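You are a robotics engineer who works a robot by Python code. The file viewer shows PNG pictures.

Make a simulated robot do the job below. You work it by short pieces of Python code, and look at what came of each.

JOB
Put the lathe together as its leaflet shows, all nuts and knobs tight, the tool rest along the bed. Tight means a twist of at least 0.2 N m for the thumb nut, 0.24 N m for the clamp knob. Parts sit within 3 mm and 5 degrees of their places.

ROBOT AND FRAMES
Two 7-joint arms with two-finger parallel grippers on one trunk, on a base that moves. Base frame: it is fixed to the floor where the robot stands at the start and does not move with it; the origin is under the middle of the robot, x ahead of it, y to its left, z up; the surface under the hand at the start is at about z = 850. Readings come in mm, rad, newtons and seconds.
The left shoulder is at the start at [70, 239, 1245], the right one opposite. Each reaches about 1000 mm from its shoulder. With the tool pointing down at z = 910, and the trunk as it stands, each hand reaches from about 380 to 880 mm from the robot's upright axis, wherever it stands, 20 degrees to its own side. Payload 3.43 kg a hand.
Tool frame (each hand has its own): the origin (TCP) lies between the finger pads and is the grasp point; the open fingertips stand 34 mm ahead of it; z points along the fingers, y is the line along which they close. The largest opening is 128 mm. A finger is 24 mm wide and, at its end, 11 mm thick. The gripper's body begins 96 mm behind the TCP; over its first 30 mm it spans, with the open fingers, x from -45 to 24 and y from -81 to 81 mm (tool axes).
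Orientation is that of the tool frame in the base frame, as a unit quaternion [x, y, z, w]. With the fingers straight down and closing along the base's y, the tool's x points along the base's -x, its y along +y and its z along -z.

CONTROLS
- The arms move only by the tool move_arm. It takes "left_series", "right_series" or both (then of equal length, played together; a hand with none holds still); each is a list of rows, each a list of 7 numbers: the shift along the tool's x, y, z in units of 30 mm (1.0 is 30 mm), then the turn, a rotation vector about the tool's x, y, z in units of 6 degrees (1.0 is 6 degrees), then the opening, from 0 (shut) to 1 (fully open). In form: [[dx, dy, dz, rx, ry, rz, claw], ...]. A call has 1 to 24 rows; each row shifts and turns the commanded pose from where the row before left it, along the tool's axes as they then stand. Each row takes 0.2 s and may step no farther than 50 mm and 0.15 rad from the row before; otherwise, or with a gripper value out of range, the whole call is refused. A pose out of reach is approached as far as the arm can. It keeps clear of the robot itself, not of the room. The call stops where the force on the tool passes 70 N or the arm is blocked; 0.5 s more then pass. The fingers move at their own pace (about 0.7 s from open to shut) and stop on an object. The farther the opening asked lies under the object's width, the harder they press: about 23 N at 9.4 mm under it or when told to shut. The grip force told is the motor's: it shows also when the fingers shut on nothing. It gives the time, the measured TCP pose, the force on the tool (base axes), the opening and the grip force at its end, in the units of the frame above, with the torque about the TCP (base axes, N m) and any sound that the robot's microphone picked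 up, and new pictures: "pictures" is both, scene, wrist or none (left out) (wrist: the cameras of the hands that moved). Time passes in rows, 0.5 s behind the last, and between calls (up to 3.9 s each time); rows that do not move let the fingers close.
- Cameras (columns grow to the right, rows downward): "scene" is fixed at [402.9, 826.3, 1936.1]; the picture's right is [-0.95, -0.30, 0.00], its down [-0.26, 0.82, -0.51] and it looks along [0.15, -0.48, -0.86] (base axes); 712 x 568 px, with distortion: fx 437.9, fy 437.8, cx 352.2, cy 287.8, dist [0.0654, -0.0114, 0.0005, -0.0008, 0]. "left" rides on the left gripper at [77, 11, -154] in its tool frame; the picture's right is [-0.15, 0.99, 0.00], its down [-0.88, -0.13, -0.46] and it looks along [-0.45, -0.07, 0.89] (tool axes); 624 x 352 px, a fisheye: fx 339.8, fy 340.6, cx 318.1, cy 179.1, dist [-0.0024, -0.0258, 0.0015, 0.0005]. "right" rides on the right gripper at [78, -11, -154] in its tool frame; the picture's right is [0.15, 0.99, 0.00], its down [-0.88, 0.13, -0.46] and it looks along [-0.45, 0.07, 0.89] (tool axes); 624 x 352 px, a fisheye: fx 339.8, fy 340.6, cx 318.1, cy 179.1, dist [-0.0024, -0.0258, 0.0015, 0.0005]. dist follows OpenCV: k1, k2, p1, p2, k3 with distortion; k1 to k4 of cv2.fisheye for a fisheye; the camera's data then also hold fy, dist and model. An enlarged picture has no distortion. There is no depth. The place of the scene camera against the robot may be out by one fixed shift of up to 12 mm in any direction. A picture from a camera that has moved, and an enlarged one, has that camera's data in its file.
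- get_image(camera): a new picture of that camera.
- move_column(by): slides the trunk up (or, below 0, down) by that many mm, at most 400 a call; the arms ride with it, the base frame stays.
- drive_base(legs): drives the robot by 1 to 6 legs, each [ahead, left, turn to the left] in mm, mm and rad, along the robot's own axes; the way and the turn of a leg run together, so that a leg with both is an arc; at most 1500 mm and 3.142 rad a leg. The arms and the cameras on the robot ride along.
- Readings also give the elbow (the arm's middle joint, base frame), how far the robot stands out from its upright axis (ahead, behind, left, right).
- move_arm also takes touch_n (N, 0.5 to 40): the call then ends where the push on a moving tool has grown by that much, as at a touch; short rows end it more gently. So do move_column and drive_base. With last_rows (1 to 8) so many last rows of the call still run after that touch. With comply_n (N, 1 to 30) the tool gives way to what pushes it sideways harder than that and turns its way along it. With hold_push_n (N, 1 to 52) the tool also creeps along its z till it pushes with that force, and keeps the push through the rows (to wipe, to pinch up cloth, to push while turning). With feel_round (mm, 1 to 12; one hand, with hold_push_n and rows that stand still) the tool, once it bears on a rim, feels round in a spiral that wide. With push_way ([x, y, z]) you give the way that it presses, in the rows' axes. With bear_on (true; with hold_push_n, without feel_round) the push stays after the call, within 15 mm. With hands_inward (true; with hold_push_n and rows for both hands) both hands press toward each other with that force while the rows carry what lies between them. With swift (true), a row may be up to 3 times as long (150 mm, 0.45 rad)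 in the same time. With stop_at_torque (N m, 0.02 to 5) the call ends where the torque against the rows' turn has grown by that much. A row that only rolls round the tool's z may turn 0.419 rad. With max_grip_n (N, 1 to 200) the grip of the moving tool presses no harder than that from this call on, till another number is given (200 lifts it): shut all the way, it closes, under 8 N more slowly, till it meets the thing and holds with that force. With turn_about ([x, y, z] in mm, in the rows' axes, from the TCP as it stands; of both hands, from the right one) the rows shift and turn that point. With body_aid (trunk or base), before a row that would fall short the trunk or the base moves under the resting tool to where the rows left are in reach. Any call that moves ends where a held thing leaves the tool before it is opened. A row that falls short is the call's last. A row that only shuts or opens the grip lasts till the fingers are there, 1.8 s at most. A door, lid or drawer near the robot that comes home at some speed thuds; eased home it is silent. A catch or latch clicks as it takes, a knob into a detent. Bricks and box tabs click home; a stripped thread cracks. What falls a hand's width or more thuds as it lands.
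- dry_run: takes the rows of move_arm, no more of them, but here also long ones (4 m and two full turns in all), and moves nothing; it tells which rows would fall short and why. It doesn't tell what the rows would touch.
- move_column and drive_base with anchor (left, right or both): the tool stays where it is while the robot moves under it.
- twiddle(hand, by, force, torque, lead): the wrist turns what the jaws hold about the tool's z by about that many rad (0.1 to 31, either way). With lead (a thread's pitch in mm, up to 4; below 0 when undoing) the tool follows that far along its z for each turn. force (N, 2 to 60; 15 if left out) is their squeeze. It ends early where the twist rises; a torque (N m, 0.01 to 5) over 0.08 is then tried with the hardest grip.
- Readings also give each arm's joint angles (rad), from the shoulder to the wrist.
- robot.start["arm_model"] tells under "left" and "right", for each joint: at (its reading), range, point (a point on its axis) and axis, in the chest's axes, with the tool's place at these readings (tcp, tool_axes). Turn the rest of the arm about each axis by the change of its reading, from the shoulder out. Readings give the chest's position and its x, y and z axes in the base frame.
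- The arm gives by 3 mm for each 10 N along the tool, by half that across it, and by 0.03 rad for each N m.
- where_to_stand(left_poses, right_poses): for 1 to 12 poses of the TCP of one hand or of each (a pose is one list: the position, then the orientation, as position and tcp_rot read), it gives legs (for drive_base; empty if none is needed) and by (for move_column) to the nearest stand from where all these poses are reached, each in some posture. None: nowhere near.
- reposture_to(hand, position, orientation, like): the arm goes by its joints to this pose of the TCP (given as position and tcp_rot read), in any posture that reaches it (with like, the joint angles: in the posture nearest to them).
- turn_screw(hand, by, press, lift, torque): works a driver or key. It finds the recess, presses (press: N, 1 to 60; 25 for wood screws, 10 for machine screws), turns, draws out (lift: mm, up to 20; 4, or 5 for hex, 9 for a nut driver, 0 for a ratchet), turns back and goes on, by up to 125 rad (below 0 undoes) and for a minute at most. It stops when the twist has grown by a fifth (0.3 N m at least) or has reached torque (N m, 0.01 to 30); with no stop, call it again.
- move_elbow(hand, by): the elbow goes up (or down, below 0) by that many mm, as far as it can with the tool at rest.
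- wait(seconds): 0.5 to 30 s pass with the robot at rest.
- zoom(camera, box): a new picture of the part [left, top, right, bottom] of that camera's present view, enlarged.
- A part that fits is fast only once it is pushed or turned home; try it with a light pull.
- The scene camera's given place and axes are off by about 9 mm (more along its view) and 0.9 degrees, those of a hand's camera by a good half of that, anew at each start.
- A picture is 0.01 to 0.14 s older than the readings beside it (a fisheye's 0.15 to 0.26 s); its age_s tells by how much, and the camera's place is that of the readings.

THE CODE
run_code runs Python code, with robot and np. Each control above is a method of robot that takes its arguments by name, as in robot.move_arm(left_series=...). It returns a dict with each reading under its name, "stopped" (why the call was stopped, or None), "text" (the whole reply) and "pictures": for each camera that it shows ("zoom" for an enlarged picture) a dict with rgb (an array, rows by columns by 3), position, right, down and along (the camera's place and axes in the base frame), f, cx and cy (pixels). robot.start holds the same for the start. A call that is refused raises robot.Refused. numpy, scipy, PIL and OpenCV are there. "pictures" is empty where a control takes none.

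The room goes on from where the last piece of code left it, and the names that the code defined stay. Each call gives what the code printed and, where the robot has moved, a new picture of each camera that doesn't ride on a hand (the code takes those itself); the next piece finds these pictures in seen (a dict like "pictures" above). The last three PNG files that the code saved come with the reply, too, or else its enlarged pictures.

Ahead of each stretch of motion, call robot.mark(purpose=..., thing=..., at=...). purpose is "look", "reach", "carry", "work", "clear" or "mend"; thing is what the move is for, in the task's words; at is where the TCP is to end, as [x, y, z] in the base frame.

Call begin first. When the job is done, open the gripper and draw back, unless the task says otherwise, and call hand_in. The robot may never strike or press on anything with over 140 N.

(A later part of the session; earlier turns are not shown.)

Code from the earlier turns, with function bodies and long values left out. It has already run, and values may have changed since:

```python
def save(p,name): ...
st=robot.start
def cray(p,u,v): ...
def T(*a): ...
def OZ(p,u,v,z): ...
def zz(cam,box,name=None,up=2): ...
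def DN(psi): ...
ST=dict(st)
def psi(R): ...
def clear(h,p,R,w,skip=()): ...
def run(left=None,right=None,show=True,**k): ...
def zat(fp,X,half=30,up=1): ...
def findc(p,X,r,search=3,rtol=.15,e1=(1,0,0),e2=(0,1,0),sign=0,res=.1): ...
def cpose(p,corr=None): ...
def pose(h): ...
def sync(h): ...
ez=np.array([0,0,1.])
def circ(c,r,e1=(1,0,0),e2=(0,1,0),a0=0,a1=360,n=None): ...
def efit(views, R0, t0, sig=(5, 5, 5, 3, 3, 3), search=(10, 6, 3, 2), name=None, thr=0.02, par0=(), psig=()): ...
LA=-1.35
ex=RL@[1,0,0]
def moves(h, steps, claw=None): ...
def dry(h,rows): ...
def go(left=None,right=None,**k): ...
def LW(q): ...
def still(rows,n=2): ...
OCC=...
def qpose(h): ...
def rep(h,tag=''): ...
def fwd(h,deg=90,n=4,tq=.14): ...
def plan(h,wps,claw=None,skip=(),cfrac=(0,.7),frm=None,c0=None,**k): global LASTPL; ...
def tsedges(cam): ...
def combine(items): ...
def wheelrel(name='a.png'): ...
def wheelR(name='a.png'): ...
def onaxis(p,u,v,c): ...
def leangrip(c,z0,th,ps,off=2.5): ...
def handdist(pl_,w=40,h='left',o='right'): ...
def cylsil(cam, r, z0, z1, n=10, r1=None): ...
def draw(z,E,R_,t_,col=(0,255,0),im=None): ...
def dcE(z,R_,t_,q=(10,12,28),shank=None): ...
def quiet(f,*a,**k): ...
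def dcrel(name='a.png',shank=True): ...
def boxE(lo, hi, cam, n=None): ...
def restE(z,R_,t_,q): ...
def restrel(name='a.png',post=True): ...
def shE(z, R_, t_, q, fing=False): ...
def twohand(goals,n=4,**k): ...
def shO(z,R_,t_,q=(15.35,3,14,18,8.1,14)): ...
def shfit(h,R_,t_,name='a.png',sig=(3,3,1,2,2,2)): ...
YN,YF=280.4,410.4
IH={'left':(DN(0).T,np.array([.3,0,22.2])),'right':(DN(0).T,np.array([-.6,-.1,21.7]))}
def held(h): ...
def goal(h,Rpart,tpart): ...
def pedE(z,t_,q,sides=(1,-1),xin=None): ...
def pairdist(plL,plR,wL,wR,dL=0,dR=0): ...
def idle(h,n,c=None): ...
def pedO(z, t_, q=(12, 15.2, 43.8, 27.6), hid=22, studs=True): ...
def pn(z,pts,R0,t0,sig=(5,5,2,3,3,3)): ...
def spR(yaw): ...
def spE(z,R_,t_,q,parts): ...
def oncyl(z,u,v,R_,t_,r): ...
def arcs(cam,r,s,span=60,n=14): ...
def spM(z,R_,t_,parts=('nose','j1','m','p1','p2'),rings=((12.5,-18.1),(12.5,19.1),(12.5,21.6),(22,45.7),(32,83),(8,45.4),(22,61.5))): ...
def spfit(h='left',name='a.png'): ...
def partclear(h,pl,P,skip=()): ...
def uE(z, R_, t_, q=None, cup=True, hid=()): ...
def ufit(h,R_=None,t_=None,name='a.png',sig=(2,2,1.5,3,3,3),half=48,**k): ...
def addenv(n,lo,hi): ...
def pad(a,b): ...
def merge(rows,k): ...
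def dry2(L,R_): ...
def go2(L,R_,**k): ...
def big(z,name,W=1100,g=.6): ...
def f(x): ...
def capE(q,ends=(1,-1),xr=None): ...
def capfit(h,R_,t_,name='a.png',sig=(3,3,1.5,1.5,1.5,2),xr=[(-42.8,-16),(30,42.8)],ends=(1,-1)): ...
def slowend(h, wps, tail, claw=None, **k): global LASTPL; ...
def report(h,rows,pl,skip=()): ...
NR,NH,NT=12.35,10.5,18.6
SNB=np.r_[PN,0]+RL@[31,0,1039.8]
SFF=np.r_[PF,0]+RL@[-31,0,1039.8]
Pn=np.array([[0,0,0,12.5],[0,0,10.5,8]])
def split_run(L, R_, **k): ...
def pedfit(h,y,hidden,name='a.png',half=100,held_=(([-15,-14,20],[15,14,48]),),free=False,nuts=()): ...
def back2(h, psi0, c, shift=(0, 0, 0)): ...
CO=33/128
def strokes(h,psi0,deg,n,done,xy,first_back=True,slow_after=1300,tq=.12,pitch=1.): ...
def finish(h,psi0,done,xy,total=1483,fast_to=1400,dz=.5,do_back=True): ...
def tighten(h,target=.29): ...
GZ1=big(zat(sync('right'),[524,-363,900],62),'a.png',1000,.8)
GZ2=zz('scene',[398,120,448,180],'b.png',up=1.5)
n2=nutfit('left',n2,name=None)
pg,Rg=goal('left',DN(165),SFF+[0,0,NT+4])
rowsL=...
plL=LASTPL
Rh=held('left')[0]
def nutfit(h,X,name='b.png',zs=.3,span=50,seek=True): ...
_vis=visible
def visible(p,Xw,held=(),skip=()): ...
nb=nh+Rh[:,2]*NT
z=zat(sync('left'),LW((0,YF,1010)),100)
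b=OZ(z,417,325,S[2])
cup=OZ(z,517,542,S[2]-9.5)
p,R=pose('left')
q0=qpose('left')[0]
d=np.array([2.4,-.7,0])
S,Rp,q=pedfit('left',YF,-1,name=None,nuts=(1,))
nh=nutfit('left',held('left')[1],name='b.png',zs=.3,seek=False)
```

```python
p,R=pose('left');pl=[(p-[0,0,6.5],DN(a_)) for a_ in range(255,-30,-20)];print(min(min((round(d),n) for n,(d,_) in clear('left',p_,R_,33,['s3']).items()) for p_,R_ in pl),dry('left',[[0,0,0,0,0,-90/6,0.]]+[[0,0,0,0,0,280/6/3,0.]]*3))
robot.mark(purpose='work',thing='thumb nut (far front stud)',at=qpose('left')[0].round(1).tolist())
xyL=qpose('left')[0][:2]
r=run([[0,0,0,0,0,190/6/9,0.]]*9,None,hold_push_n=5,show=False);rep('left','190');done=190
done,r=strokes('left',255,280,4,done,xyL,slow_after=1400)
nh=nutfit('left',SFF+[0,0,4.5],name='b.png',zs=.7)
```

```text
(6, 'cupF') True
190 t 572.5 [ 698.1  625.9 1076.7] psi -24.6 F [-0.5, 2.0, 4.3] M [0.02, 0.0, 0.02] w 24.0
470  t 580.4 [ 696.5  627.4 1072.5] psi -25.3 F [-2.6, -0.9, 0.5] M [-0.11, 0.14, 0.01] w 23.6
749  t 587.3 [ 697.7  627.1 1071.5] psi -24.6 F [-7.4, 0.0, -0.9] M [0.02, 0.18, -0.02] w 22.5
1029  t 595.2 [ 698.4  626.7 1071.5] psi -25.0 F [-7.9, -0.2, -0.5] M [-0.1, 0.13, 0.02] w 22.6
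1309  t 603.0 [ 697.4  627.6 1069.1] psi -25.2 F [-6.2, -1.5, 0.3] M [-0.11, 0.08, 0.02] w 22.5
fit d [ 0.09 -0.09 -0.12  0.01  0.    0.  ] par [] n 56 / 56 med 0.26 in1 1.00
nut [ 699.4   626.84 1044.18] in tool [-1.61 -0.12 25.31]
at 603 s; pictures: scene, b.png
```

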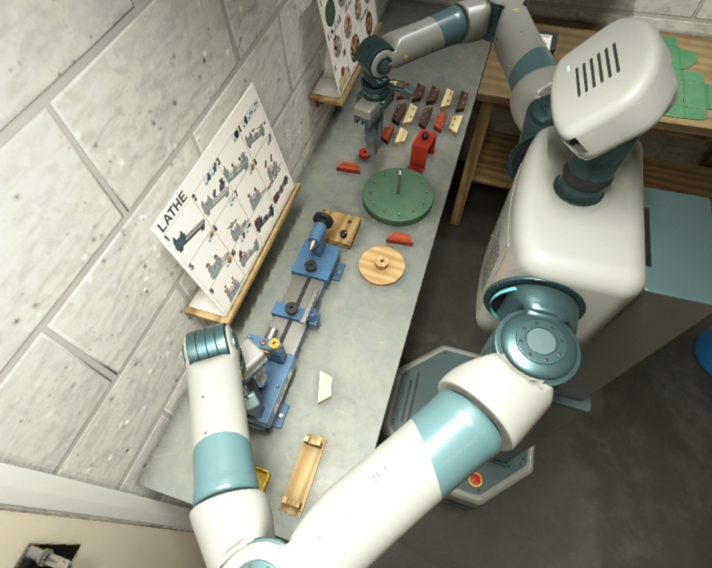

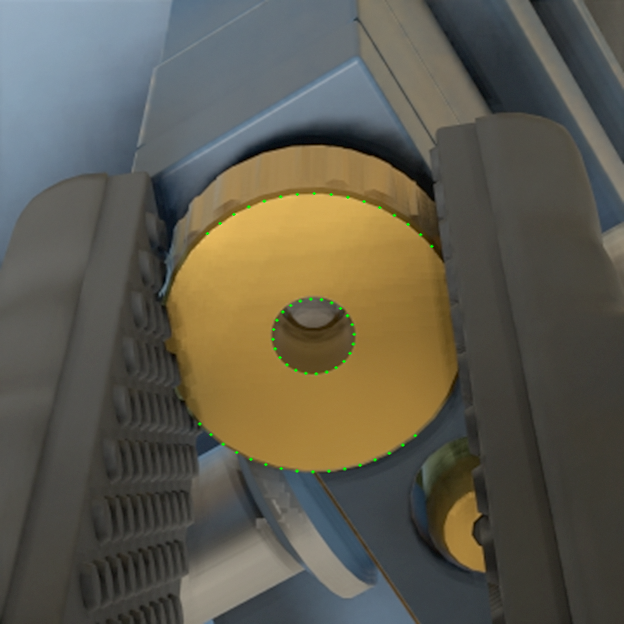

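```python
def last(h,psi0,done,shift,maxdeg=250,fast_to=1400):
    p,R=qpose(h);back2(h,psi0,CO,R.T@np.array(shift));a0=psi(qpose(h)[1]);f=max(fast_to-done,0);nf=int(np.ceil(f/23.5));ns=int((maxdeg-f)/11)
    r=run(**{h:[[0,0,0,0,0,0,0.]]+[[0,0,0,0,0,f/6/max(nf,1),0.]]*nf+[[0,0,0,0,0,11/6,0.]]*ns},stop_at_torque=.12,show=False);done+=(a0-psi(qpose(h)[1])+20)%360-20;rep(h,'%d %s'%(done,(r['stopped'] or '')[:60]))
    if r['stopped'] and 'torque' in r['stopped']:tighten(h)
    return done,r
done,r=last('left',245,done,(-.7,0,-.3),240)
z1=zat(sync('left'),SFF+[0,0,3],38);save(z1,'a.png')
```

```text
1467 stopped in row 13 (left hand): the torque grew by the amount t 610.2 [ 698.5  626.3 1070. ] psi 87.6 F [-2.1, 0.1, 0.6] M [-0.02, -0.04, -0.09] w 22.3
+16 t 612.1 [ 698.4  626.2 1070. ] psi 72.8 F [-1.7, 3.1, 0.4] M [0.07, -0.03, 0.19] w 22.5
+6 t 612.8 [ 697.6  624.8 1069.5] psi 66.7 F [-3.3, 1.2, -0.9] M [-0.02, 0.0, 0.25] w 23.2
+6 t 613.6 [ 697.3  624.9 1069.5] psi 60.8 F [-3.8, 1.3, -0.1] M [-0.01, 0.01, 0.22] w 23.8
+6 t 614.3 [ 697.2  625.  1069.6] psi 54.7 F [-4.3, 0.4, 1.0] M [-0.01, 0.05, 0.22] w 24.1
+6 t 614.9 [ 697.2  625.3 1069.6] psi 48.7 F [-4.0, 3.2, 0.2] M [0.05, 0.08, 0.12] w 23.8
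+6 t 615.7 [ 695.5  625.4 1069.4] psi 42.2 F [-4.2, 2.0, -0.1] M [0.05, 0.12, 0.07] w 24.0
at 616 s; pictures: scene, a.png
```

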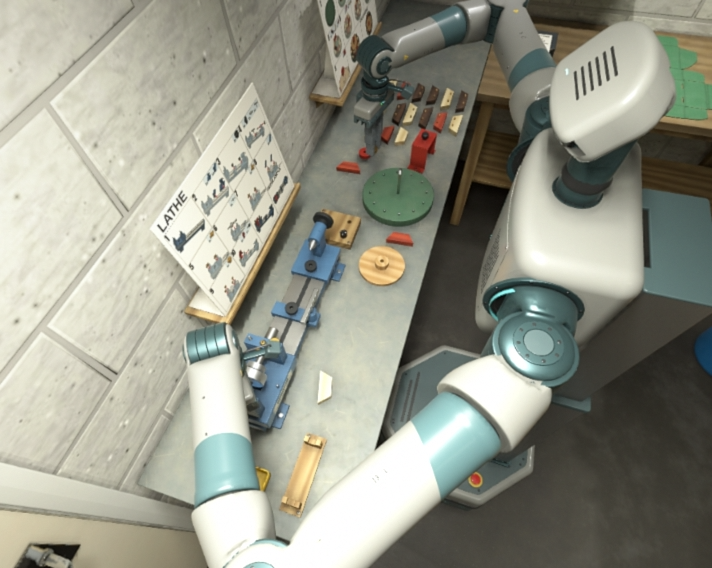

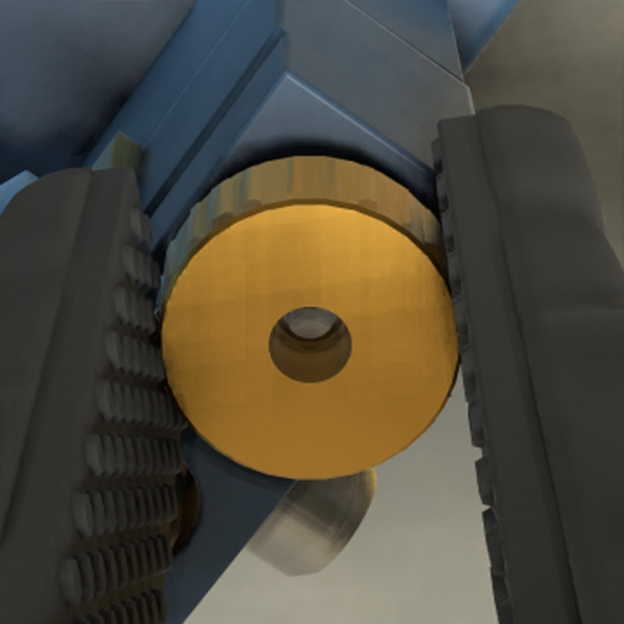

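```python
print([l for l in r['text'].split('\n') if not any(l.startswith(k) for k in st.keys()) and 'joints allow' not in l])
robot.mark(purpose='mend',thing='thumb nut (far front stud)',at=qpose('left')[0].round(1).tolist())
back2('left',118,CO,(0,0,.5));rep('left','open')
nh=nutfit('left',SFF+[0,0,3.5],name='b.png',zs=.5)
```

```text
[]
open t 618.1 [ 699.5  624.5 1068.3] psi 118.0 F [0.6, 0.4, -0.6] M [0.0, 0.02, 0.0] w 32.6
fit d [-0.01  0.12 -0.39 -0.02 -0.    0.  ] par [] n 56 / 56 med 0.27 in1 0.82
nut [ 697.6   629.15 1042.91] in tool [-3.19 -0.88 25.84]
at 618 s; pictures: scene, b.png
```

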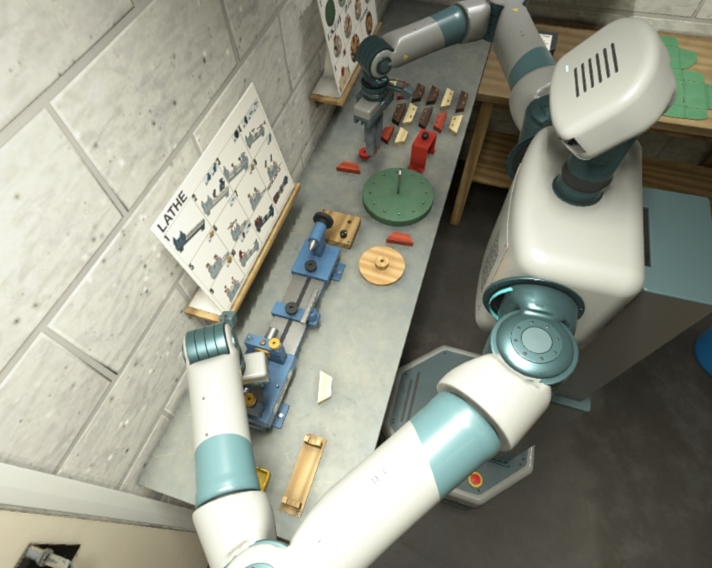

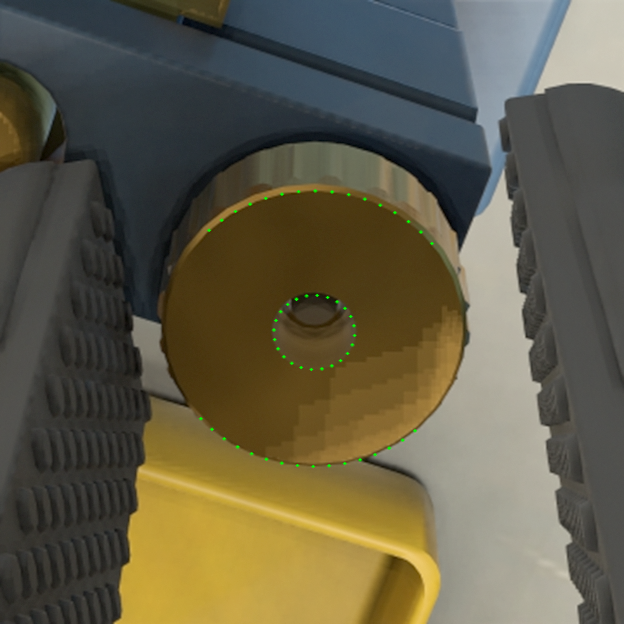

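```python
r=run([[-2.6/30,-.8/30,0,0,0,0,31/128]]+idle('left',2,0.),None,show=False);rep('left','shut')
for i in range(3):
    r=run([[0,0,0,0,0,5/6,0.],[0,0,0,0,0,0,0.]],None,show=False);rep('left','+5')
    if ST['left_wrist_torque'][2]>=.28:break
z1=zat(sync('left'),SFF+[0,0,3],38);save(z1,'a.png')
```

```text
shut t 619.0 [ 698.3  626.5 1067.9] psi 118.0 F [0.9, -2.7, -0.2] M [-0.11, 0.1, 0.06] w 22.6
+5 t 619.9 [ 698.   627.7 1069. ] psi 113.5 F [1.3, -2.2, 0.4] M [-0.05, -0.01, 0.28] w 22.6
at 620 s; pictures: scene, a.png
```

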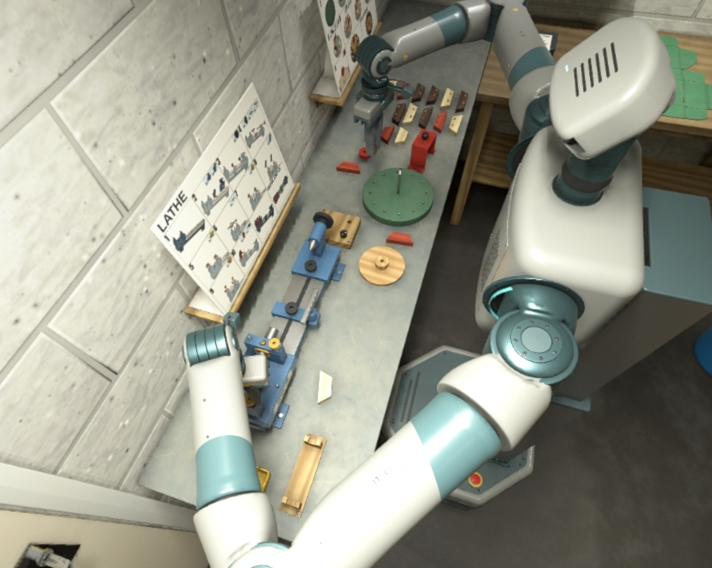

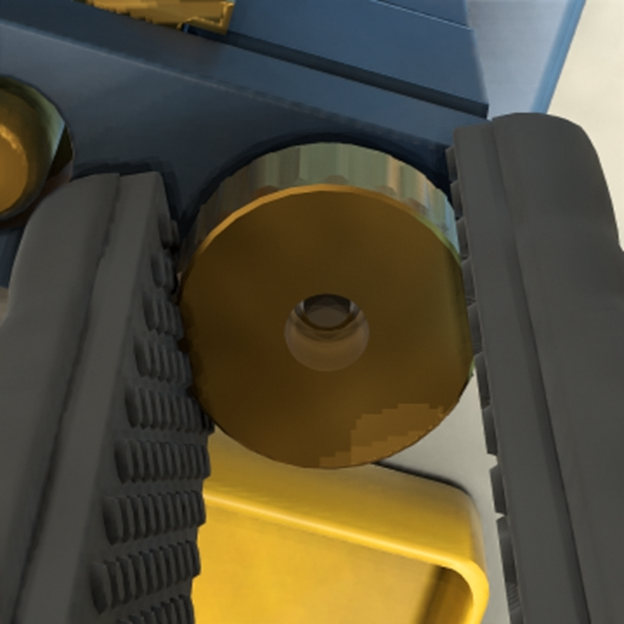

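```python
r=run([[0,0,0,0,0,4/6,0.],[0,0,0,0,0,0,0.]],None,show=False);rep('left','+4')
```

```text
+4 t 620.6 [ 698.8  626.7 1069.8] psi 109.5 F [-0.1, -1.7, 0.6] M [-0.04, -0.07, 0.27] w 23.6
at 621 s; pictures: scene
```

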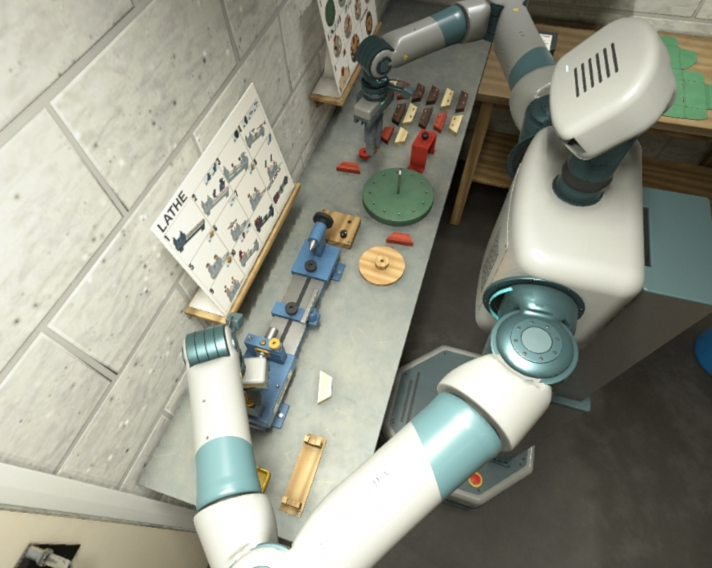

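```python
addenv('nFF',(-44,YF-13,1023),(-18,YF+13,1043.5))
robot.mark(purpose='clear',thing='thumb nut (far front stud)',at=[540,770,1070])
r=run(idle('left',1,CO),None)
for zt in(1076,1068.5):print([min((round(d),n) for n,(d,_) in clear('right',np.r_[SNB[:2],zt],DN(a_),33,['s2','cupN','capN','pedN','ubN']).items()) for a_ in range(75,-156,-15)])
p,R=pose('left')
rowsL=plan('left',[(p+[0,0,42],R),((620,710,1108),R),((540,770,1070),R)],blend=22,step=34,skip=['ubF','cupF','pedF','spindle','shF','capF','nFF','s3']);plL=LASTPL
pg,Rg=goal('right',DN(65),SNB+[0,0,NT+5]);print(pg)
rowsR=slowend('right',[((690,250,1112),DN(35)),(pg+[-14,-40,24],Rg),(pg+[0,0,9],Rg)],[6,3],step=42,blend=22);plR=LASTPL
report('right',rowsR,plR);partclear('right',plR,Pn);print(pairdist(plL,plR,33,23),dry2(rowsL,rowsR))
```

```text
stop: None | t 621.2
  left [ 697.49  628.51 1069.07] z [-0.0001, -0.0053, -1.0] psi 109.01 rd [ 1.21 -1.31  0.93] F [-0.1, 0.1, 0.6] M [0.0, 0.0, -0.03] w 33.4 g 0.0 q [ 1.5   1.06 -1.63  2.03 -1.65  1.48 -0.26]
   left_mean force: [0.45, -0.03, -0.21] / right_mean force: [0.07, 0.01, -0.34]
[(19, 'nNF'), (18, 'nNF'), (20, 'nNF'), (19, 'pulley'), (19, 'pulley'), (21, 'pulley'), (19, 'pulley'), (19, 'pulley'), (21, 'nNF'), (19, 'nNF'), (18, 'nNF'), (20, 'nNF'), (19, 'nNF'), (18, 'nNF'), (20, 'nNF'), (19, 'pulley')]
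[(19, 'nNF'), (18, 'nNF'), (18, 'pulley'), (16, 'pulley'), (16, 'pulley'), (18, 'pulley'), (16, 'pulley'), (16, 'pulley'), (20, 'pulley'), (19, 'nNF'), (18, 'nNF'), (20, 'nNF'), (19, 'nNF'), (18, 'nNF'), (18, 'pulley'), (16, 'pulley')]
left 9 rows; clear: [('nFB', 21, 0, [12, -28, 34]), ('s4', 32, 0, [12, -28, 34]), ('pulley', 37, 0, [12, 16, 34])] arm (173, 'wall', 0) q [ 1.49  1.6  -1.66  2.29 -1.67  1.44 -0.54]
[ 756.84  496.   1088.45]
right 19 [('s2', (16, 18, [0, -11, 34])), ('cupN', (24, 18, [12, 23, 34])), ('nNF', (25, 18, [12, 23, 34])), ('leaf', (28, 18, [-24, -67, -96]))] arm (64, 'leaf', 17) q [ 1.5  -0.21 -1.56  1.16 -1.64  1.57 -2.91]
 part: [('s2', (5, 18)), ('capN', (22, 18)), ('cupN', (26, 18)), ('pedN', (33, 18)), ('ubN', (34, 18)), ('spindle', (37, 18))]
[561, 533, 516, 499, 482, 463, 446, 424, 394, 357, 322, 289, 256, 226, 198, 182, 177, 177, 177] True
at 621 s; pictures: scene
```

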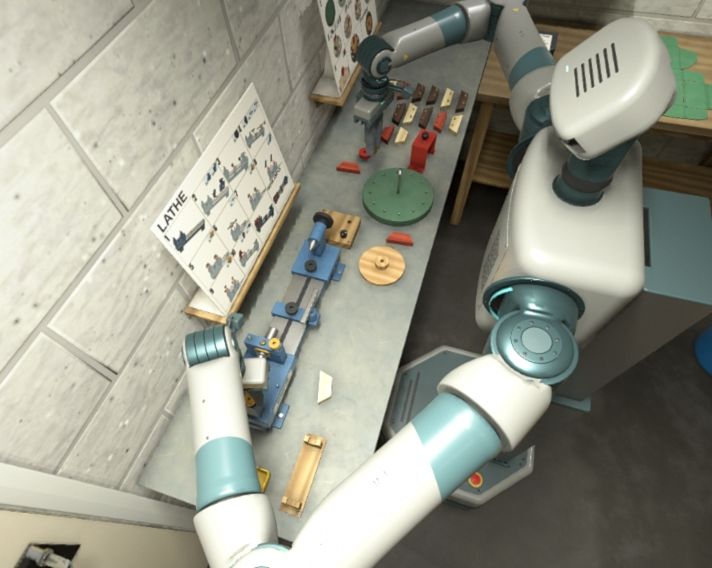

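```python
print([(a_,round(clear('right',np.r_[SNB[:2],1070],DN(a_),33)['leaf'][0]),round(clear('right',np.r_[SNB[:2],1070],DN(a_),33)['shelf'][0])) for a_ in range(-80,-181,-10)])
pg,Rg=goal('right',DN(56),SNB+[0,0,NT+5])
rowsR=slowend('right',[((690,250,1112),DN(30)),(pg+[-14,-40,24],Rg),(pg+[0,0,9],Rg)],[6,3],step=42,blend=22)
robot.mark(purpose='carry',thing='thumb nut (near back stud); left hand draws back',at=pg.round(1).tolist())
r=go2(rowsL,still(rowsR,1))
S,Rp,q=pedfit('right',YN,1,nuts=(-1,))
nh=nutfit('right',held('right')[1],name='b.png',zs=.3,seek=False);Rh=held('right')[0];nb=nh+Rh[:,2]*NT;p,R=pose('right')
print('stud',S,'nut bottom',nb,'d',S-nb,R.T@(S-nb),Rh[:,2]);zs=zz('scene',[240,315,295,365],'c.png',up=1.4)
```

```text
[(-80, 23, 22), (-90, 22, 22), (-100, 25, 24), (-110, 25, 24), (-120, 22, 22), (-130, 23, 22), (-140, 27, 23), (-150, 34, 26), (-160, 43, 29), (-170, 30, 33), (-180, 13, 38)]
stop: None | t 626.4
  left [ 541.08  769.94 1069.46] z [0.0005, -0.0039, -1.0] psi 108.93 rd [-0.48 -0.84  1.04] F [0.0, -0.4, 0.0] M [0.0, -0.03, 0.0] w 33.4 g 0.1 q [ 1.52  1.6  -1.67  2.3  -1.67  1.45 -0.53]
  right [ 756.57  496.8  1088.77] z [-0.0008, 0.0022, -1.0] psi 56.04 rd [-0.27 -2.3   0.13] F [-0.2, -0.5, -0.1] M [-0.01, 0.0, -0.02] w 22.5 g 22.8 q [ 1.51 -0.2  -1.55  1.17 -1.64  1.57 -2.75]
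fit d [-0.28  0.93  0.85 -0.39 -0.21 -0.24] par [  -0.17   -0.97   42.97  985.31 1023.67] n 142 / 143 med 0.25 in1 0.92
fit d [ 0.07  0.15 -0.18 -0.02  0.01  0.  ] par [] n 53 / 56 med 0.36 in1 0.77
nut [ 756.98  497.25 1063.54] in tool [-0.57 -0.14 25.23]
stud [ 757.26  496.94 1040.77] nut bottom [ 756.95  497.31 1044.94] d [ 0.3  -0.37 -4.17] [ 0.15 -0.47  4.17] [-0.  0. -1.]
at 626 s; pictures: scene, a.png, b.png, c.png
```

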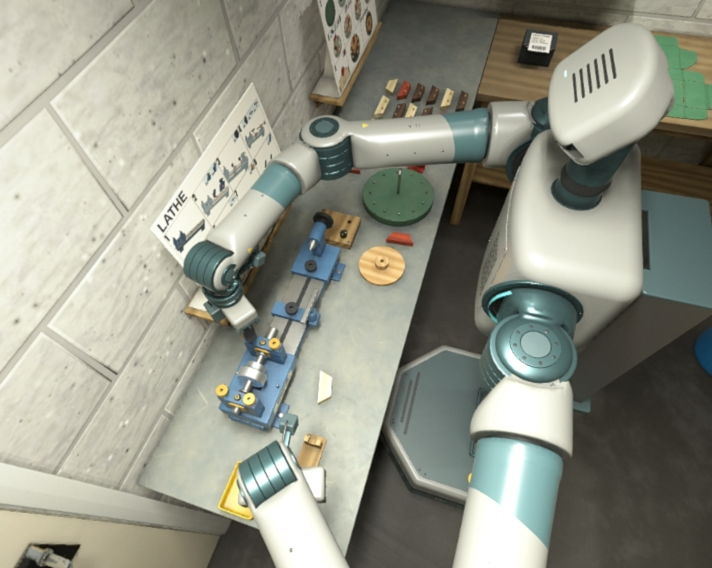

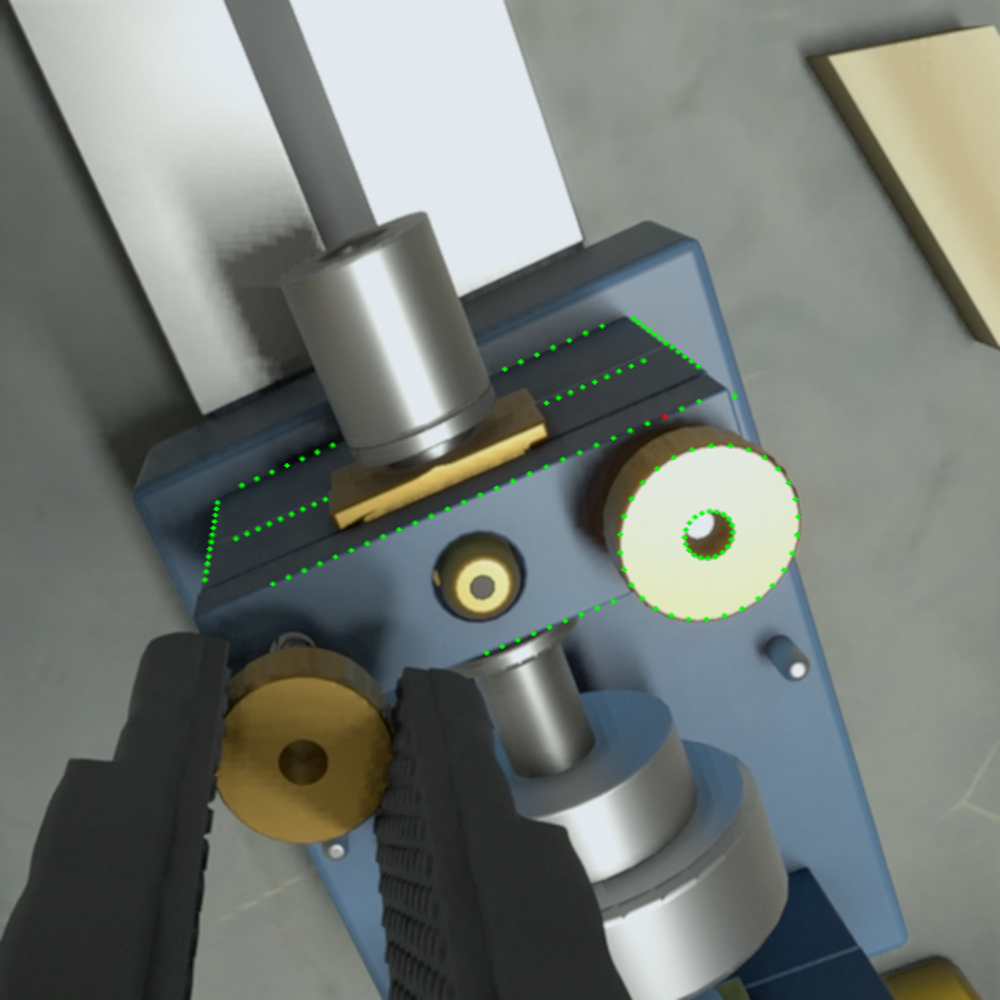

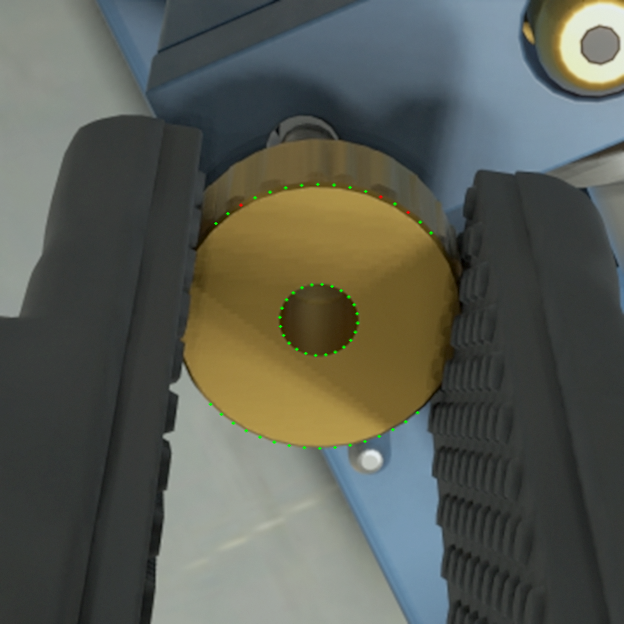

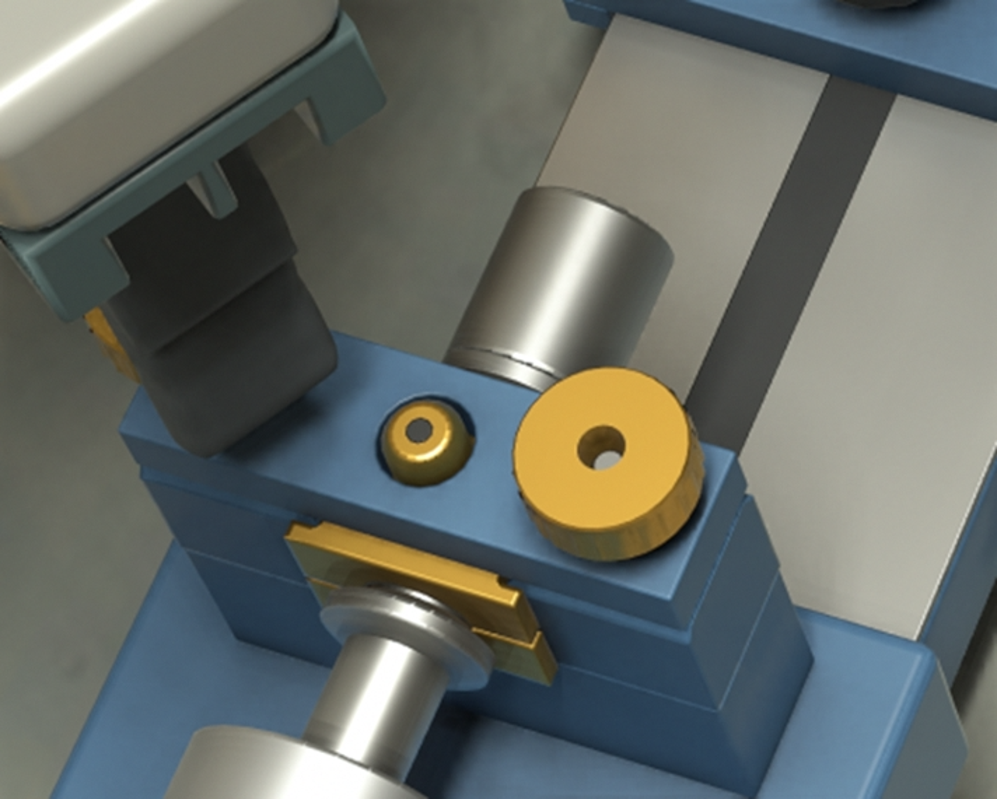

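```python
p,R=pose('right');q0=qpose('right')[0];d=np.array([.3,-.4,0])
robot.mark(purpose='carry',thing='thumb nut (near back stud)',at=(p+d+[0,0,-14]).round(1).tolist())
r=go(None,moves('right',[d+[0,0,-1.5]]+[(0,0,-1.5)]*3+[(0,0,-2)]*7),touch_n=5);print(qpose('right')[0]-q0)
S,Rp,q=pedfit('right',YN,1,name=None,nuts=(-1,));nh=nutfit('right',held('right')[1],name='b.png',zs=.3,seek=False);print('nut top rel stud top',Rp.T@(nh-S))
```

```text
stop: stopped in row 10 (right hand): the force on the tool changed by as much as was asked; the commanded pose now lies on the row's line, as far along as the tool got | t 628.9
  right [ 756.11  493.78 1074.66] z [0.0002, 0.0016, -1.0] psi 55.98 rd [ 1.19  1.12 -1.26] F [0.5, 1.8, -1.4] M [0.04, -0.06, 0.01] w 22.5 g 23.1 q [ 1.49 -0.2  -1.57  1.17 -1.66  1.55 -2.75]
[  1.    0.4 -15.5]
fit d [-1.17 -1.    0.99 -0.48 -0.15 -0.34] par [  -0.     -1.     42.96  985.29 1023.66] n 133 / 136 med 0.27 in1 0.90
fit d [ 0.12  0.21 -0.18 -0.03  0.01  0.  ] par [] n 50 / 56 med 0.36 in1 0.82
nut [ 756.6   494.28 1049.43] in tool [-0.65 -0.15 25.24]
nut top rel stud top [ 0.33 -0.76  8.55]
at 629 s; pictures: scene, b.png
```

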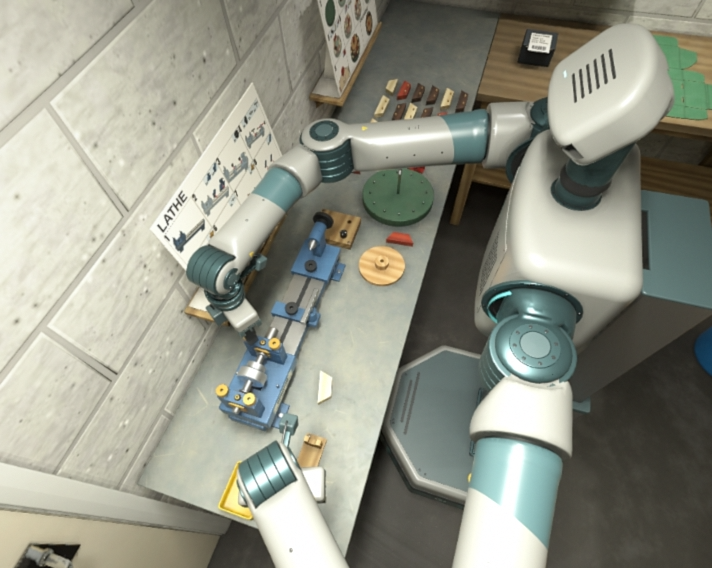

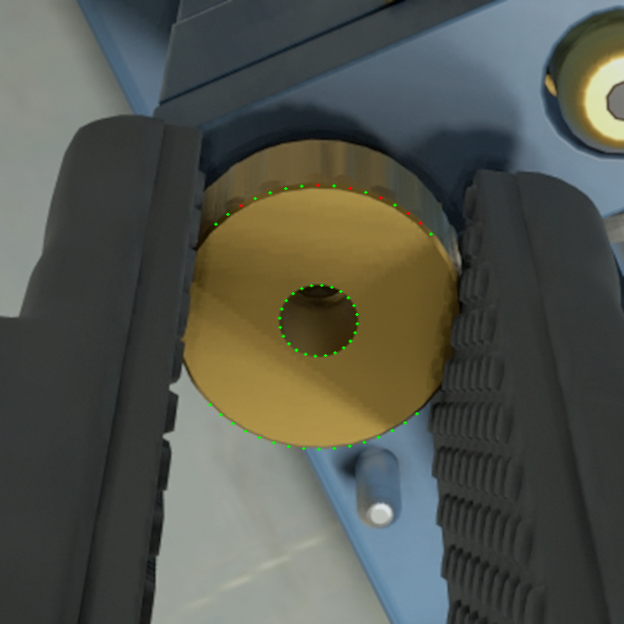

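```python
def strokes2(h,psi0,deg,n,done,dz0=None):
    for i in range(n):
        p,R=qpose(h);F_=np.array(ST[h+'_force'])*[1,1,0];e=F_*.08 if np.linalg.norm(F_)>4 else 0*F_
        back2(h,psi0,CO,R.T@e+[0,0,dz0 if (dz0 is not None and i==0) else deg/360])
        a0=psi(qpose(h)[1]);r=fwd(h,deg,n=int(np.ceil(deg/23.5)),tq=.12);done+=(a0-psi(qpose(h)[1])+20)%360-20
        rep(h,'%d %s'%(done,(r['stopped'] or '')[:60]))
        if r['stopped'] or np.linalg.norm(ST[h+'_force'])>12:break
    return done,r
assert dry('right',[[0,0,0,0,0,225/6/3,0.]]*3)
robot.mark(purpose='work',thing='thumb nut (near back stud)',at=qpose('right')[0].round(1).tolist())
r=run(None,[[0,0,0,0,0,225/6/10,0.]]*10,hold_push_n=5,show=False);rep('right','225');done=225
done,r=strokes2('right',56,225,5,done,dz0=-.3)
nh=nutfit('right',SNB+[0,0,4.5],name='b.png',zs=.7)
```

```text
225 t 632.3 [ 757.7  495.2 1074.6] psi -168.9 F [2.6, 2.8, 4.3] M [0.0, -0.03, 0.02] w 22.5
449  t 638.5 [ 760.   494.3 1070. ] psi -169.0 F [4.4, 5.8, 0.5] M [0.1, -0.19, 0.04] w 22.5
674  t 646.0 [ 757.7  494.4 1071. ] psi -168.9 F [-1.1, 2.6, -0.2] M [0.01, 0.02, 0.02] w 22.3
900  t 652.5 [ 757.5  494.6 1069.9] psi -169.3 F [3.5, 1.7, -0.3] M [0.04, 0.03, 0.03] w 22.4
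1125  t 659.5 [ 758.2  495.2 1069.4] psi -168.9 F [2.6, 3.0, 0.4] M [-0.03, -0.06, 0.02] w 22.5
1350  t 666.0 [ 756.7  495.8 1068.8] psi -168.7 F [1.3, 1.9, 0.4] M [0.04, -0.04, 0.0] w 22.4
fit d [-0.35  0.01 -1.41  0.01 -0.04 -0.  ] par [] n 56 / 56 med 0.61 in1 0.88
nut [ 755.94  496.08 1042.89] in tool [-1.74  0.03 25.82]
at 666 s; pictures: scene, b.png
```

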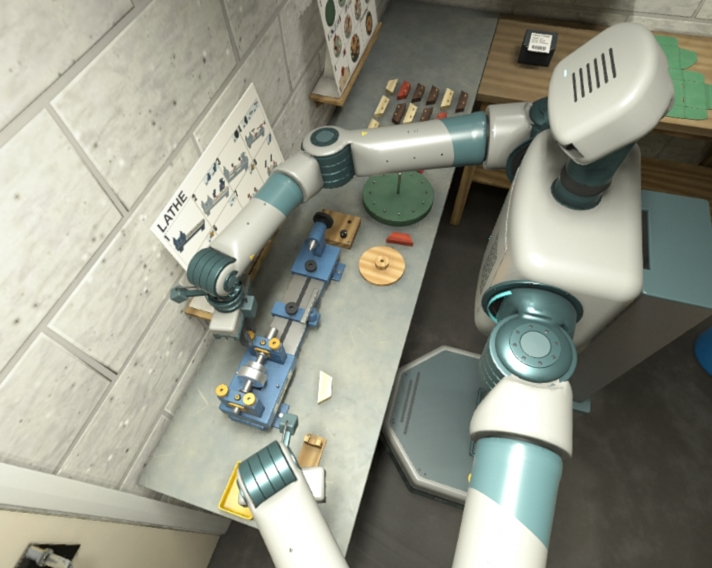

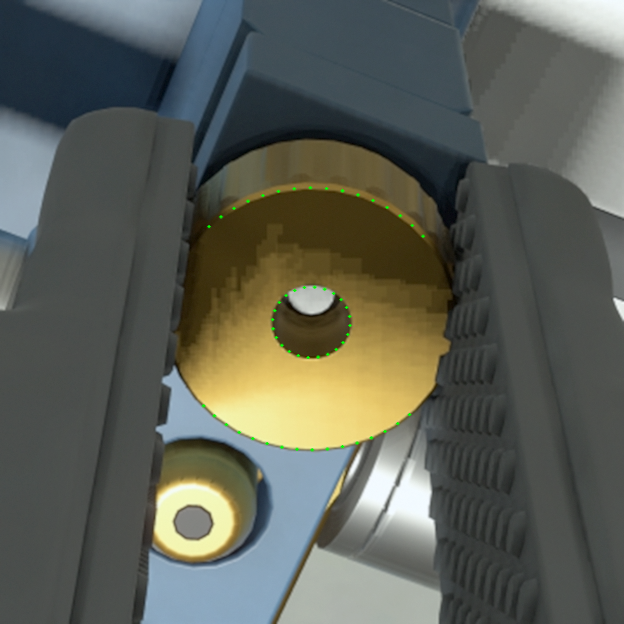

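```python
def tighten(h,target=.27):
    w0=ST[h+'_grip_width']
    for d in(16,5,5,5):
        n=int(np.ceil(d/6));r=run(**{h:[[0,0,0,0,0,d/n/6,0.]]*n+[[0,0,0,0,0,0,0.]]},show=False);rep(h,'+%d'%d)
        if ST[h+'_wrist_torque'][2]>=target or ST[h+'_grip_width']>w0+1.1:break
    return ST[h+'_wrist_torque'][2]
done,r=last('right',56,done,(0,0,-.3),215)
z1=zat(sync('right'),SNB+[0,0,3],38);save(z1,'a.png')
```

```text
1450 stopped in row 10 (right hand): the torque grew by the amoun t 672.0 [ 756.3  495.9 1069.4] psi -43.7 F [0.3, 1.7, -0.4] M [0.05, -0.05, -0.13] w 22.7
+16 t 673.0 [ 756.1  496.4 1069.4] psi -58.3 F [0.8, 2.3, 0.3] M [0.03, -0.03, 0.42] w 22.7
at 673 s; pictures: scene, a.png
```

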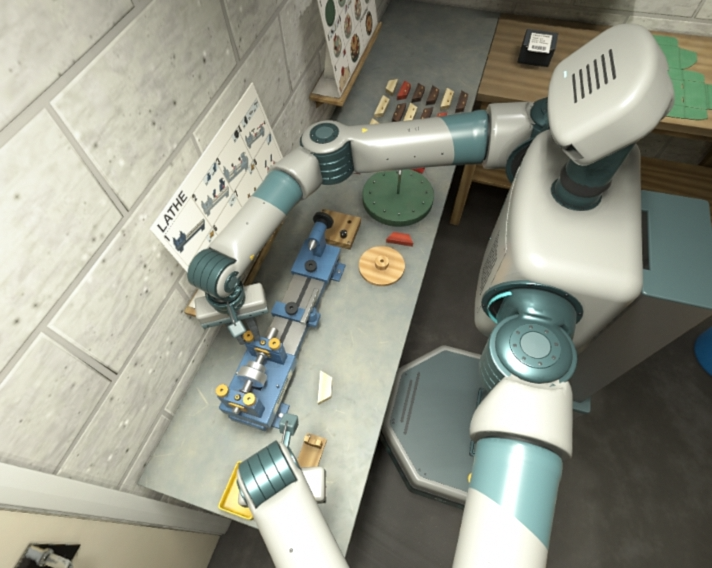

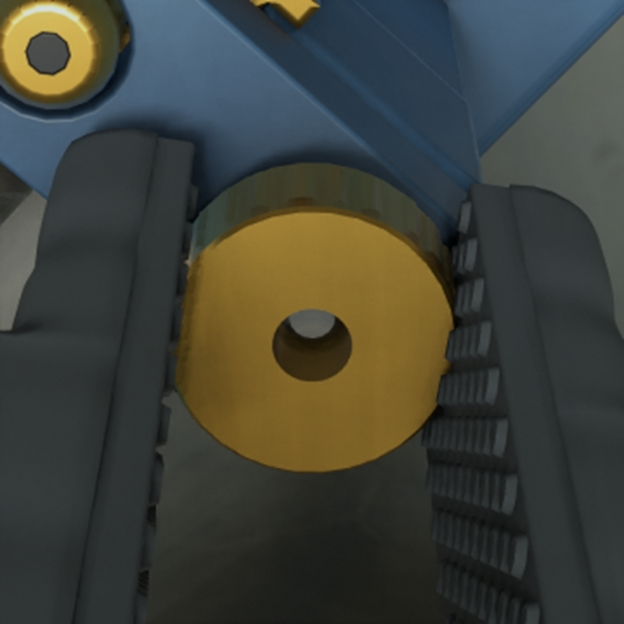

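```python
addenv('nNB',(18,YN-13,1023),(44,YN+13,1043.5))
G={}
for k,a,b in(('mm',(247,338),(733,194)),('mp',(657,372),(603,414)),('pp',(718,659),(376,343)),('pm',(350,631),(513,125)),('knob',(412,502),(565,191)),('hole',(924,528),(432,688)),('fm',(945,417),(523,753)),('fp',(977,640),(308,683))):
    G[k],e=T(GZ1,*a,GZ2,*b);print(k,G[k],e)
c=(G['mm']+G['mp']+G['pp']+G['pm'])/4;u=(G['mp']+G['pp']-G['mm']-G['pm'])/2;v=(G['pp']+G['pm']-G['mp']-G['mm'])/2
print(c,np.linalg.norm(u),np.linalg.norm(v),np.degrees(np.arctan2(u[1],u[0])),np.degrees(np.arctan2(v[1],v[0])),'hole dist',np.linalg.norm((G['hole']-c)[:2]))
for u_,v_ in((509,228),(617,215)):
    t,d=cray(GZ2,u_,v_);n=np.cross(d,ez);n/=np.linalg.norm(n);print('knob r',(t-G['knob'])@n)
for hh in(12,14,16,18):print(hh,np.linalg.norm((OZ(GZ2,560,277,G['knob'][2]-hh)-G['knob'])[:2]))
robot.mark(purpose='clear',thing='thumb nut (near back stud)',at=[756,496,1105])
r=run(None,idle('right',1,CO))
```

```text
mm [ 489.96 -398.08  937.86] [0.25 0.25]
mp [ 504.48 -316.59  938.89] [0.4 0.4]
pp [ 559.05 -329.41  936.08] [0.12 0.12]
pm [ 544.3  -410.13  935.97] [0.02 0.02]
knob [ 524.52 -362.08  960.22] [0.39 0.39]
hole [ 533.49 -311.7   853.52] [0.03 0.03]
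fm [ 508.46 -296.94  853.01] [0.14 0.14]
fp [ 562.65 -307.81  851.32] [0.19 0.19]
[ 524.45 -363.55  937.2 ] 82.41339773519798 55.9036800173824 79.77225126512108 -12.868122676215066 hole dist 52.635520581074935
knob r -11.66479787231992
knob r 12.093844166070042
12 14.740133840221308
14 12.382388669449613
16 10.030871272743507
18 7.691295964578873
stop: None | t 673.6
  right [ 756.6   495.47 1069.02] z [0.0023, -0.0028, -1.0] psi -58.93 rd [ 1.1  -1.17 -0.02] F [-0.3, 0.2, 0.9] M [0.0, 0.01, 0.03] w 32.3 g 0.0 q [ 1.48 -0.2  -1.57  1.16 -1.66  1.55 -0.75]
   left_mean force: [-0.21, 0.27, 0.24] / right_mean force: [0.2, 0.78, 0.7]
at 674 s; pictures: scene
```

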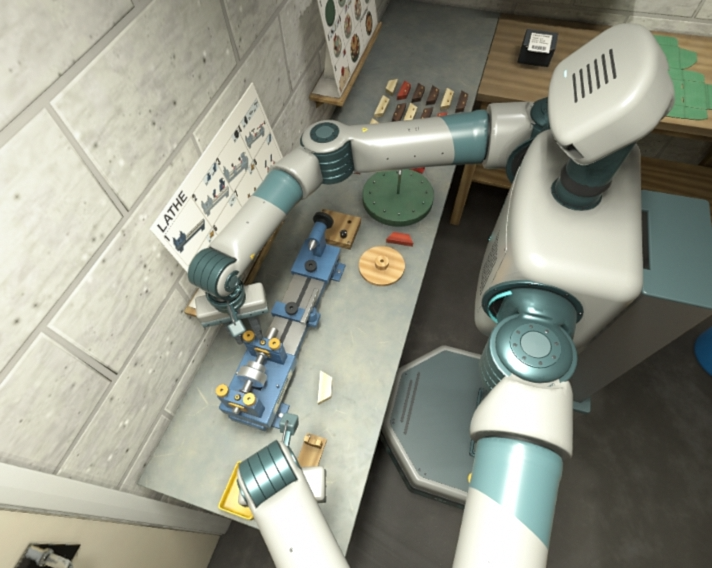

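```python
p,R=pose('right');GK=np.array([524.3,-362.4,960.5]);RG=DN(-101)
rowsR=plan('right',[(p+[0,0,38],R),((700,380,1105),DN(-65)),((600,-100,1085),DN(-90)),((528,-345,1050),RG),(GK+[0,0,52],RG)],claw=40/128,cfrac=(.35,.9),blend=25,step=45,skip=['ubN','cupN','pedN','spindle','shN','capN','nNB','s2']);plR=LASTPL
print(dry('right',rowsR),max(np.linalg.norm(r[:3])*30 for r in rowsR))
GC=np.array([727.8,561.3,0]);print(LW((0,345.4,0)))
for zt in(1192,1080):
    rr=plan('right',[(p+[0,0,100],R),(GC+[0,0,1192],DN(LA)),(GC+[0,0,zt-.1],DN(LA))],n=8);print(zt,dry('right',rr))
```

```text
right 23 rows; clear: [('guard', 12, 22, [-12, 20, 34]), ('nNF', 22, 0, [12, -28, 34]), ('shelf', 26, 0, [-12, 28, 34]), ('s1', 33, 0, [12, -28, 34])] arm (65, 'leaf', 0) q [ 1.34  1.73 -1.67  1.86 -1.63  1.24 -1.25]
True 43.84899933081938
[728.06 561.84   0.  ]
right 8 rows; clear: [('nNB', 19, 0, [0, 16, 34]), ('s2', 25, 0, [0, 16, 34]), ('nNF', 26, 0, [12, -28, 34]), ('shelf', 27, 0, [-12, 28, 34])] arm (66, 'leaf', 0) q [ 1.66 -0.37 -1.45  1.   -1.55  1.68 -1.75]
1192 True
right 8 rows; clear: [('pulley', 15, 7, [-12, 16, 34]), ('nNF', 24, 7, [12, -28, 34]), ('nNB', 24, 7, [-12, -28, 34]), ('nFF', 25, 7, [12, 28, 34])] arm (67, 'leaf', 0) q [ 1.5  -0.36 -1.57  1.02 -1.64  1.56 -1.74]
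1080 True
at 674 s; pictures: scene
```

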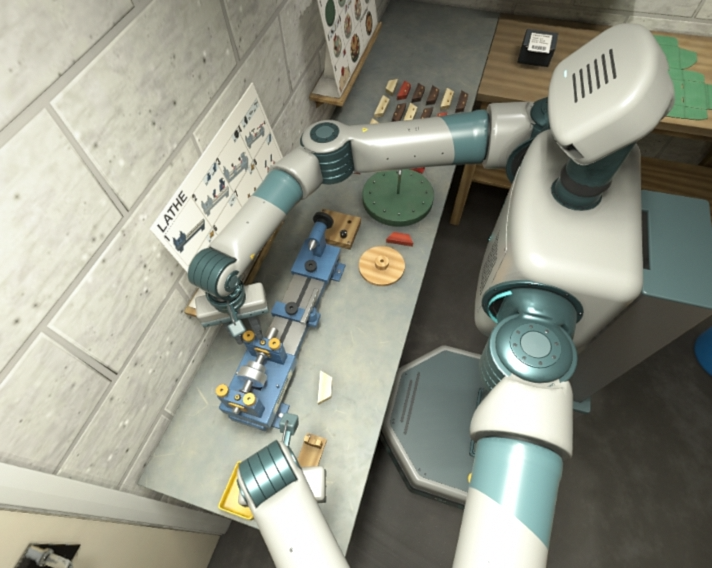

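```python
robot.mark(purpose='reach',thing='guard',at=(GK+[0,0,52]).round(1).tolist())
r=go(None,rowsR)
z=big(zat(sync('right'),GK+[0,0,-40],125),'a.png',1100,.8)
```

```text
stop: None | t 679.5
  right [ 523.82 -361.18 1011.91] z [0.0001, 0.0055, -1.0] psi -100.96 rd [ 0.58 -1.62 -1.11] F [0.6, 0.7, -0.5] M [0.01, -0.05, 0.0] w 39.4 g 0.1 q [ 1.25  1.72 -1.61  1.86 -1.62  1.21 -1.24]
at 680 s; pictures: scene, a.png
```

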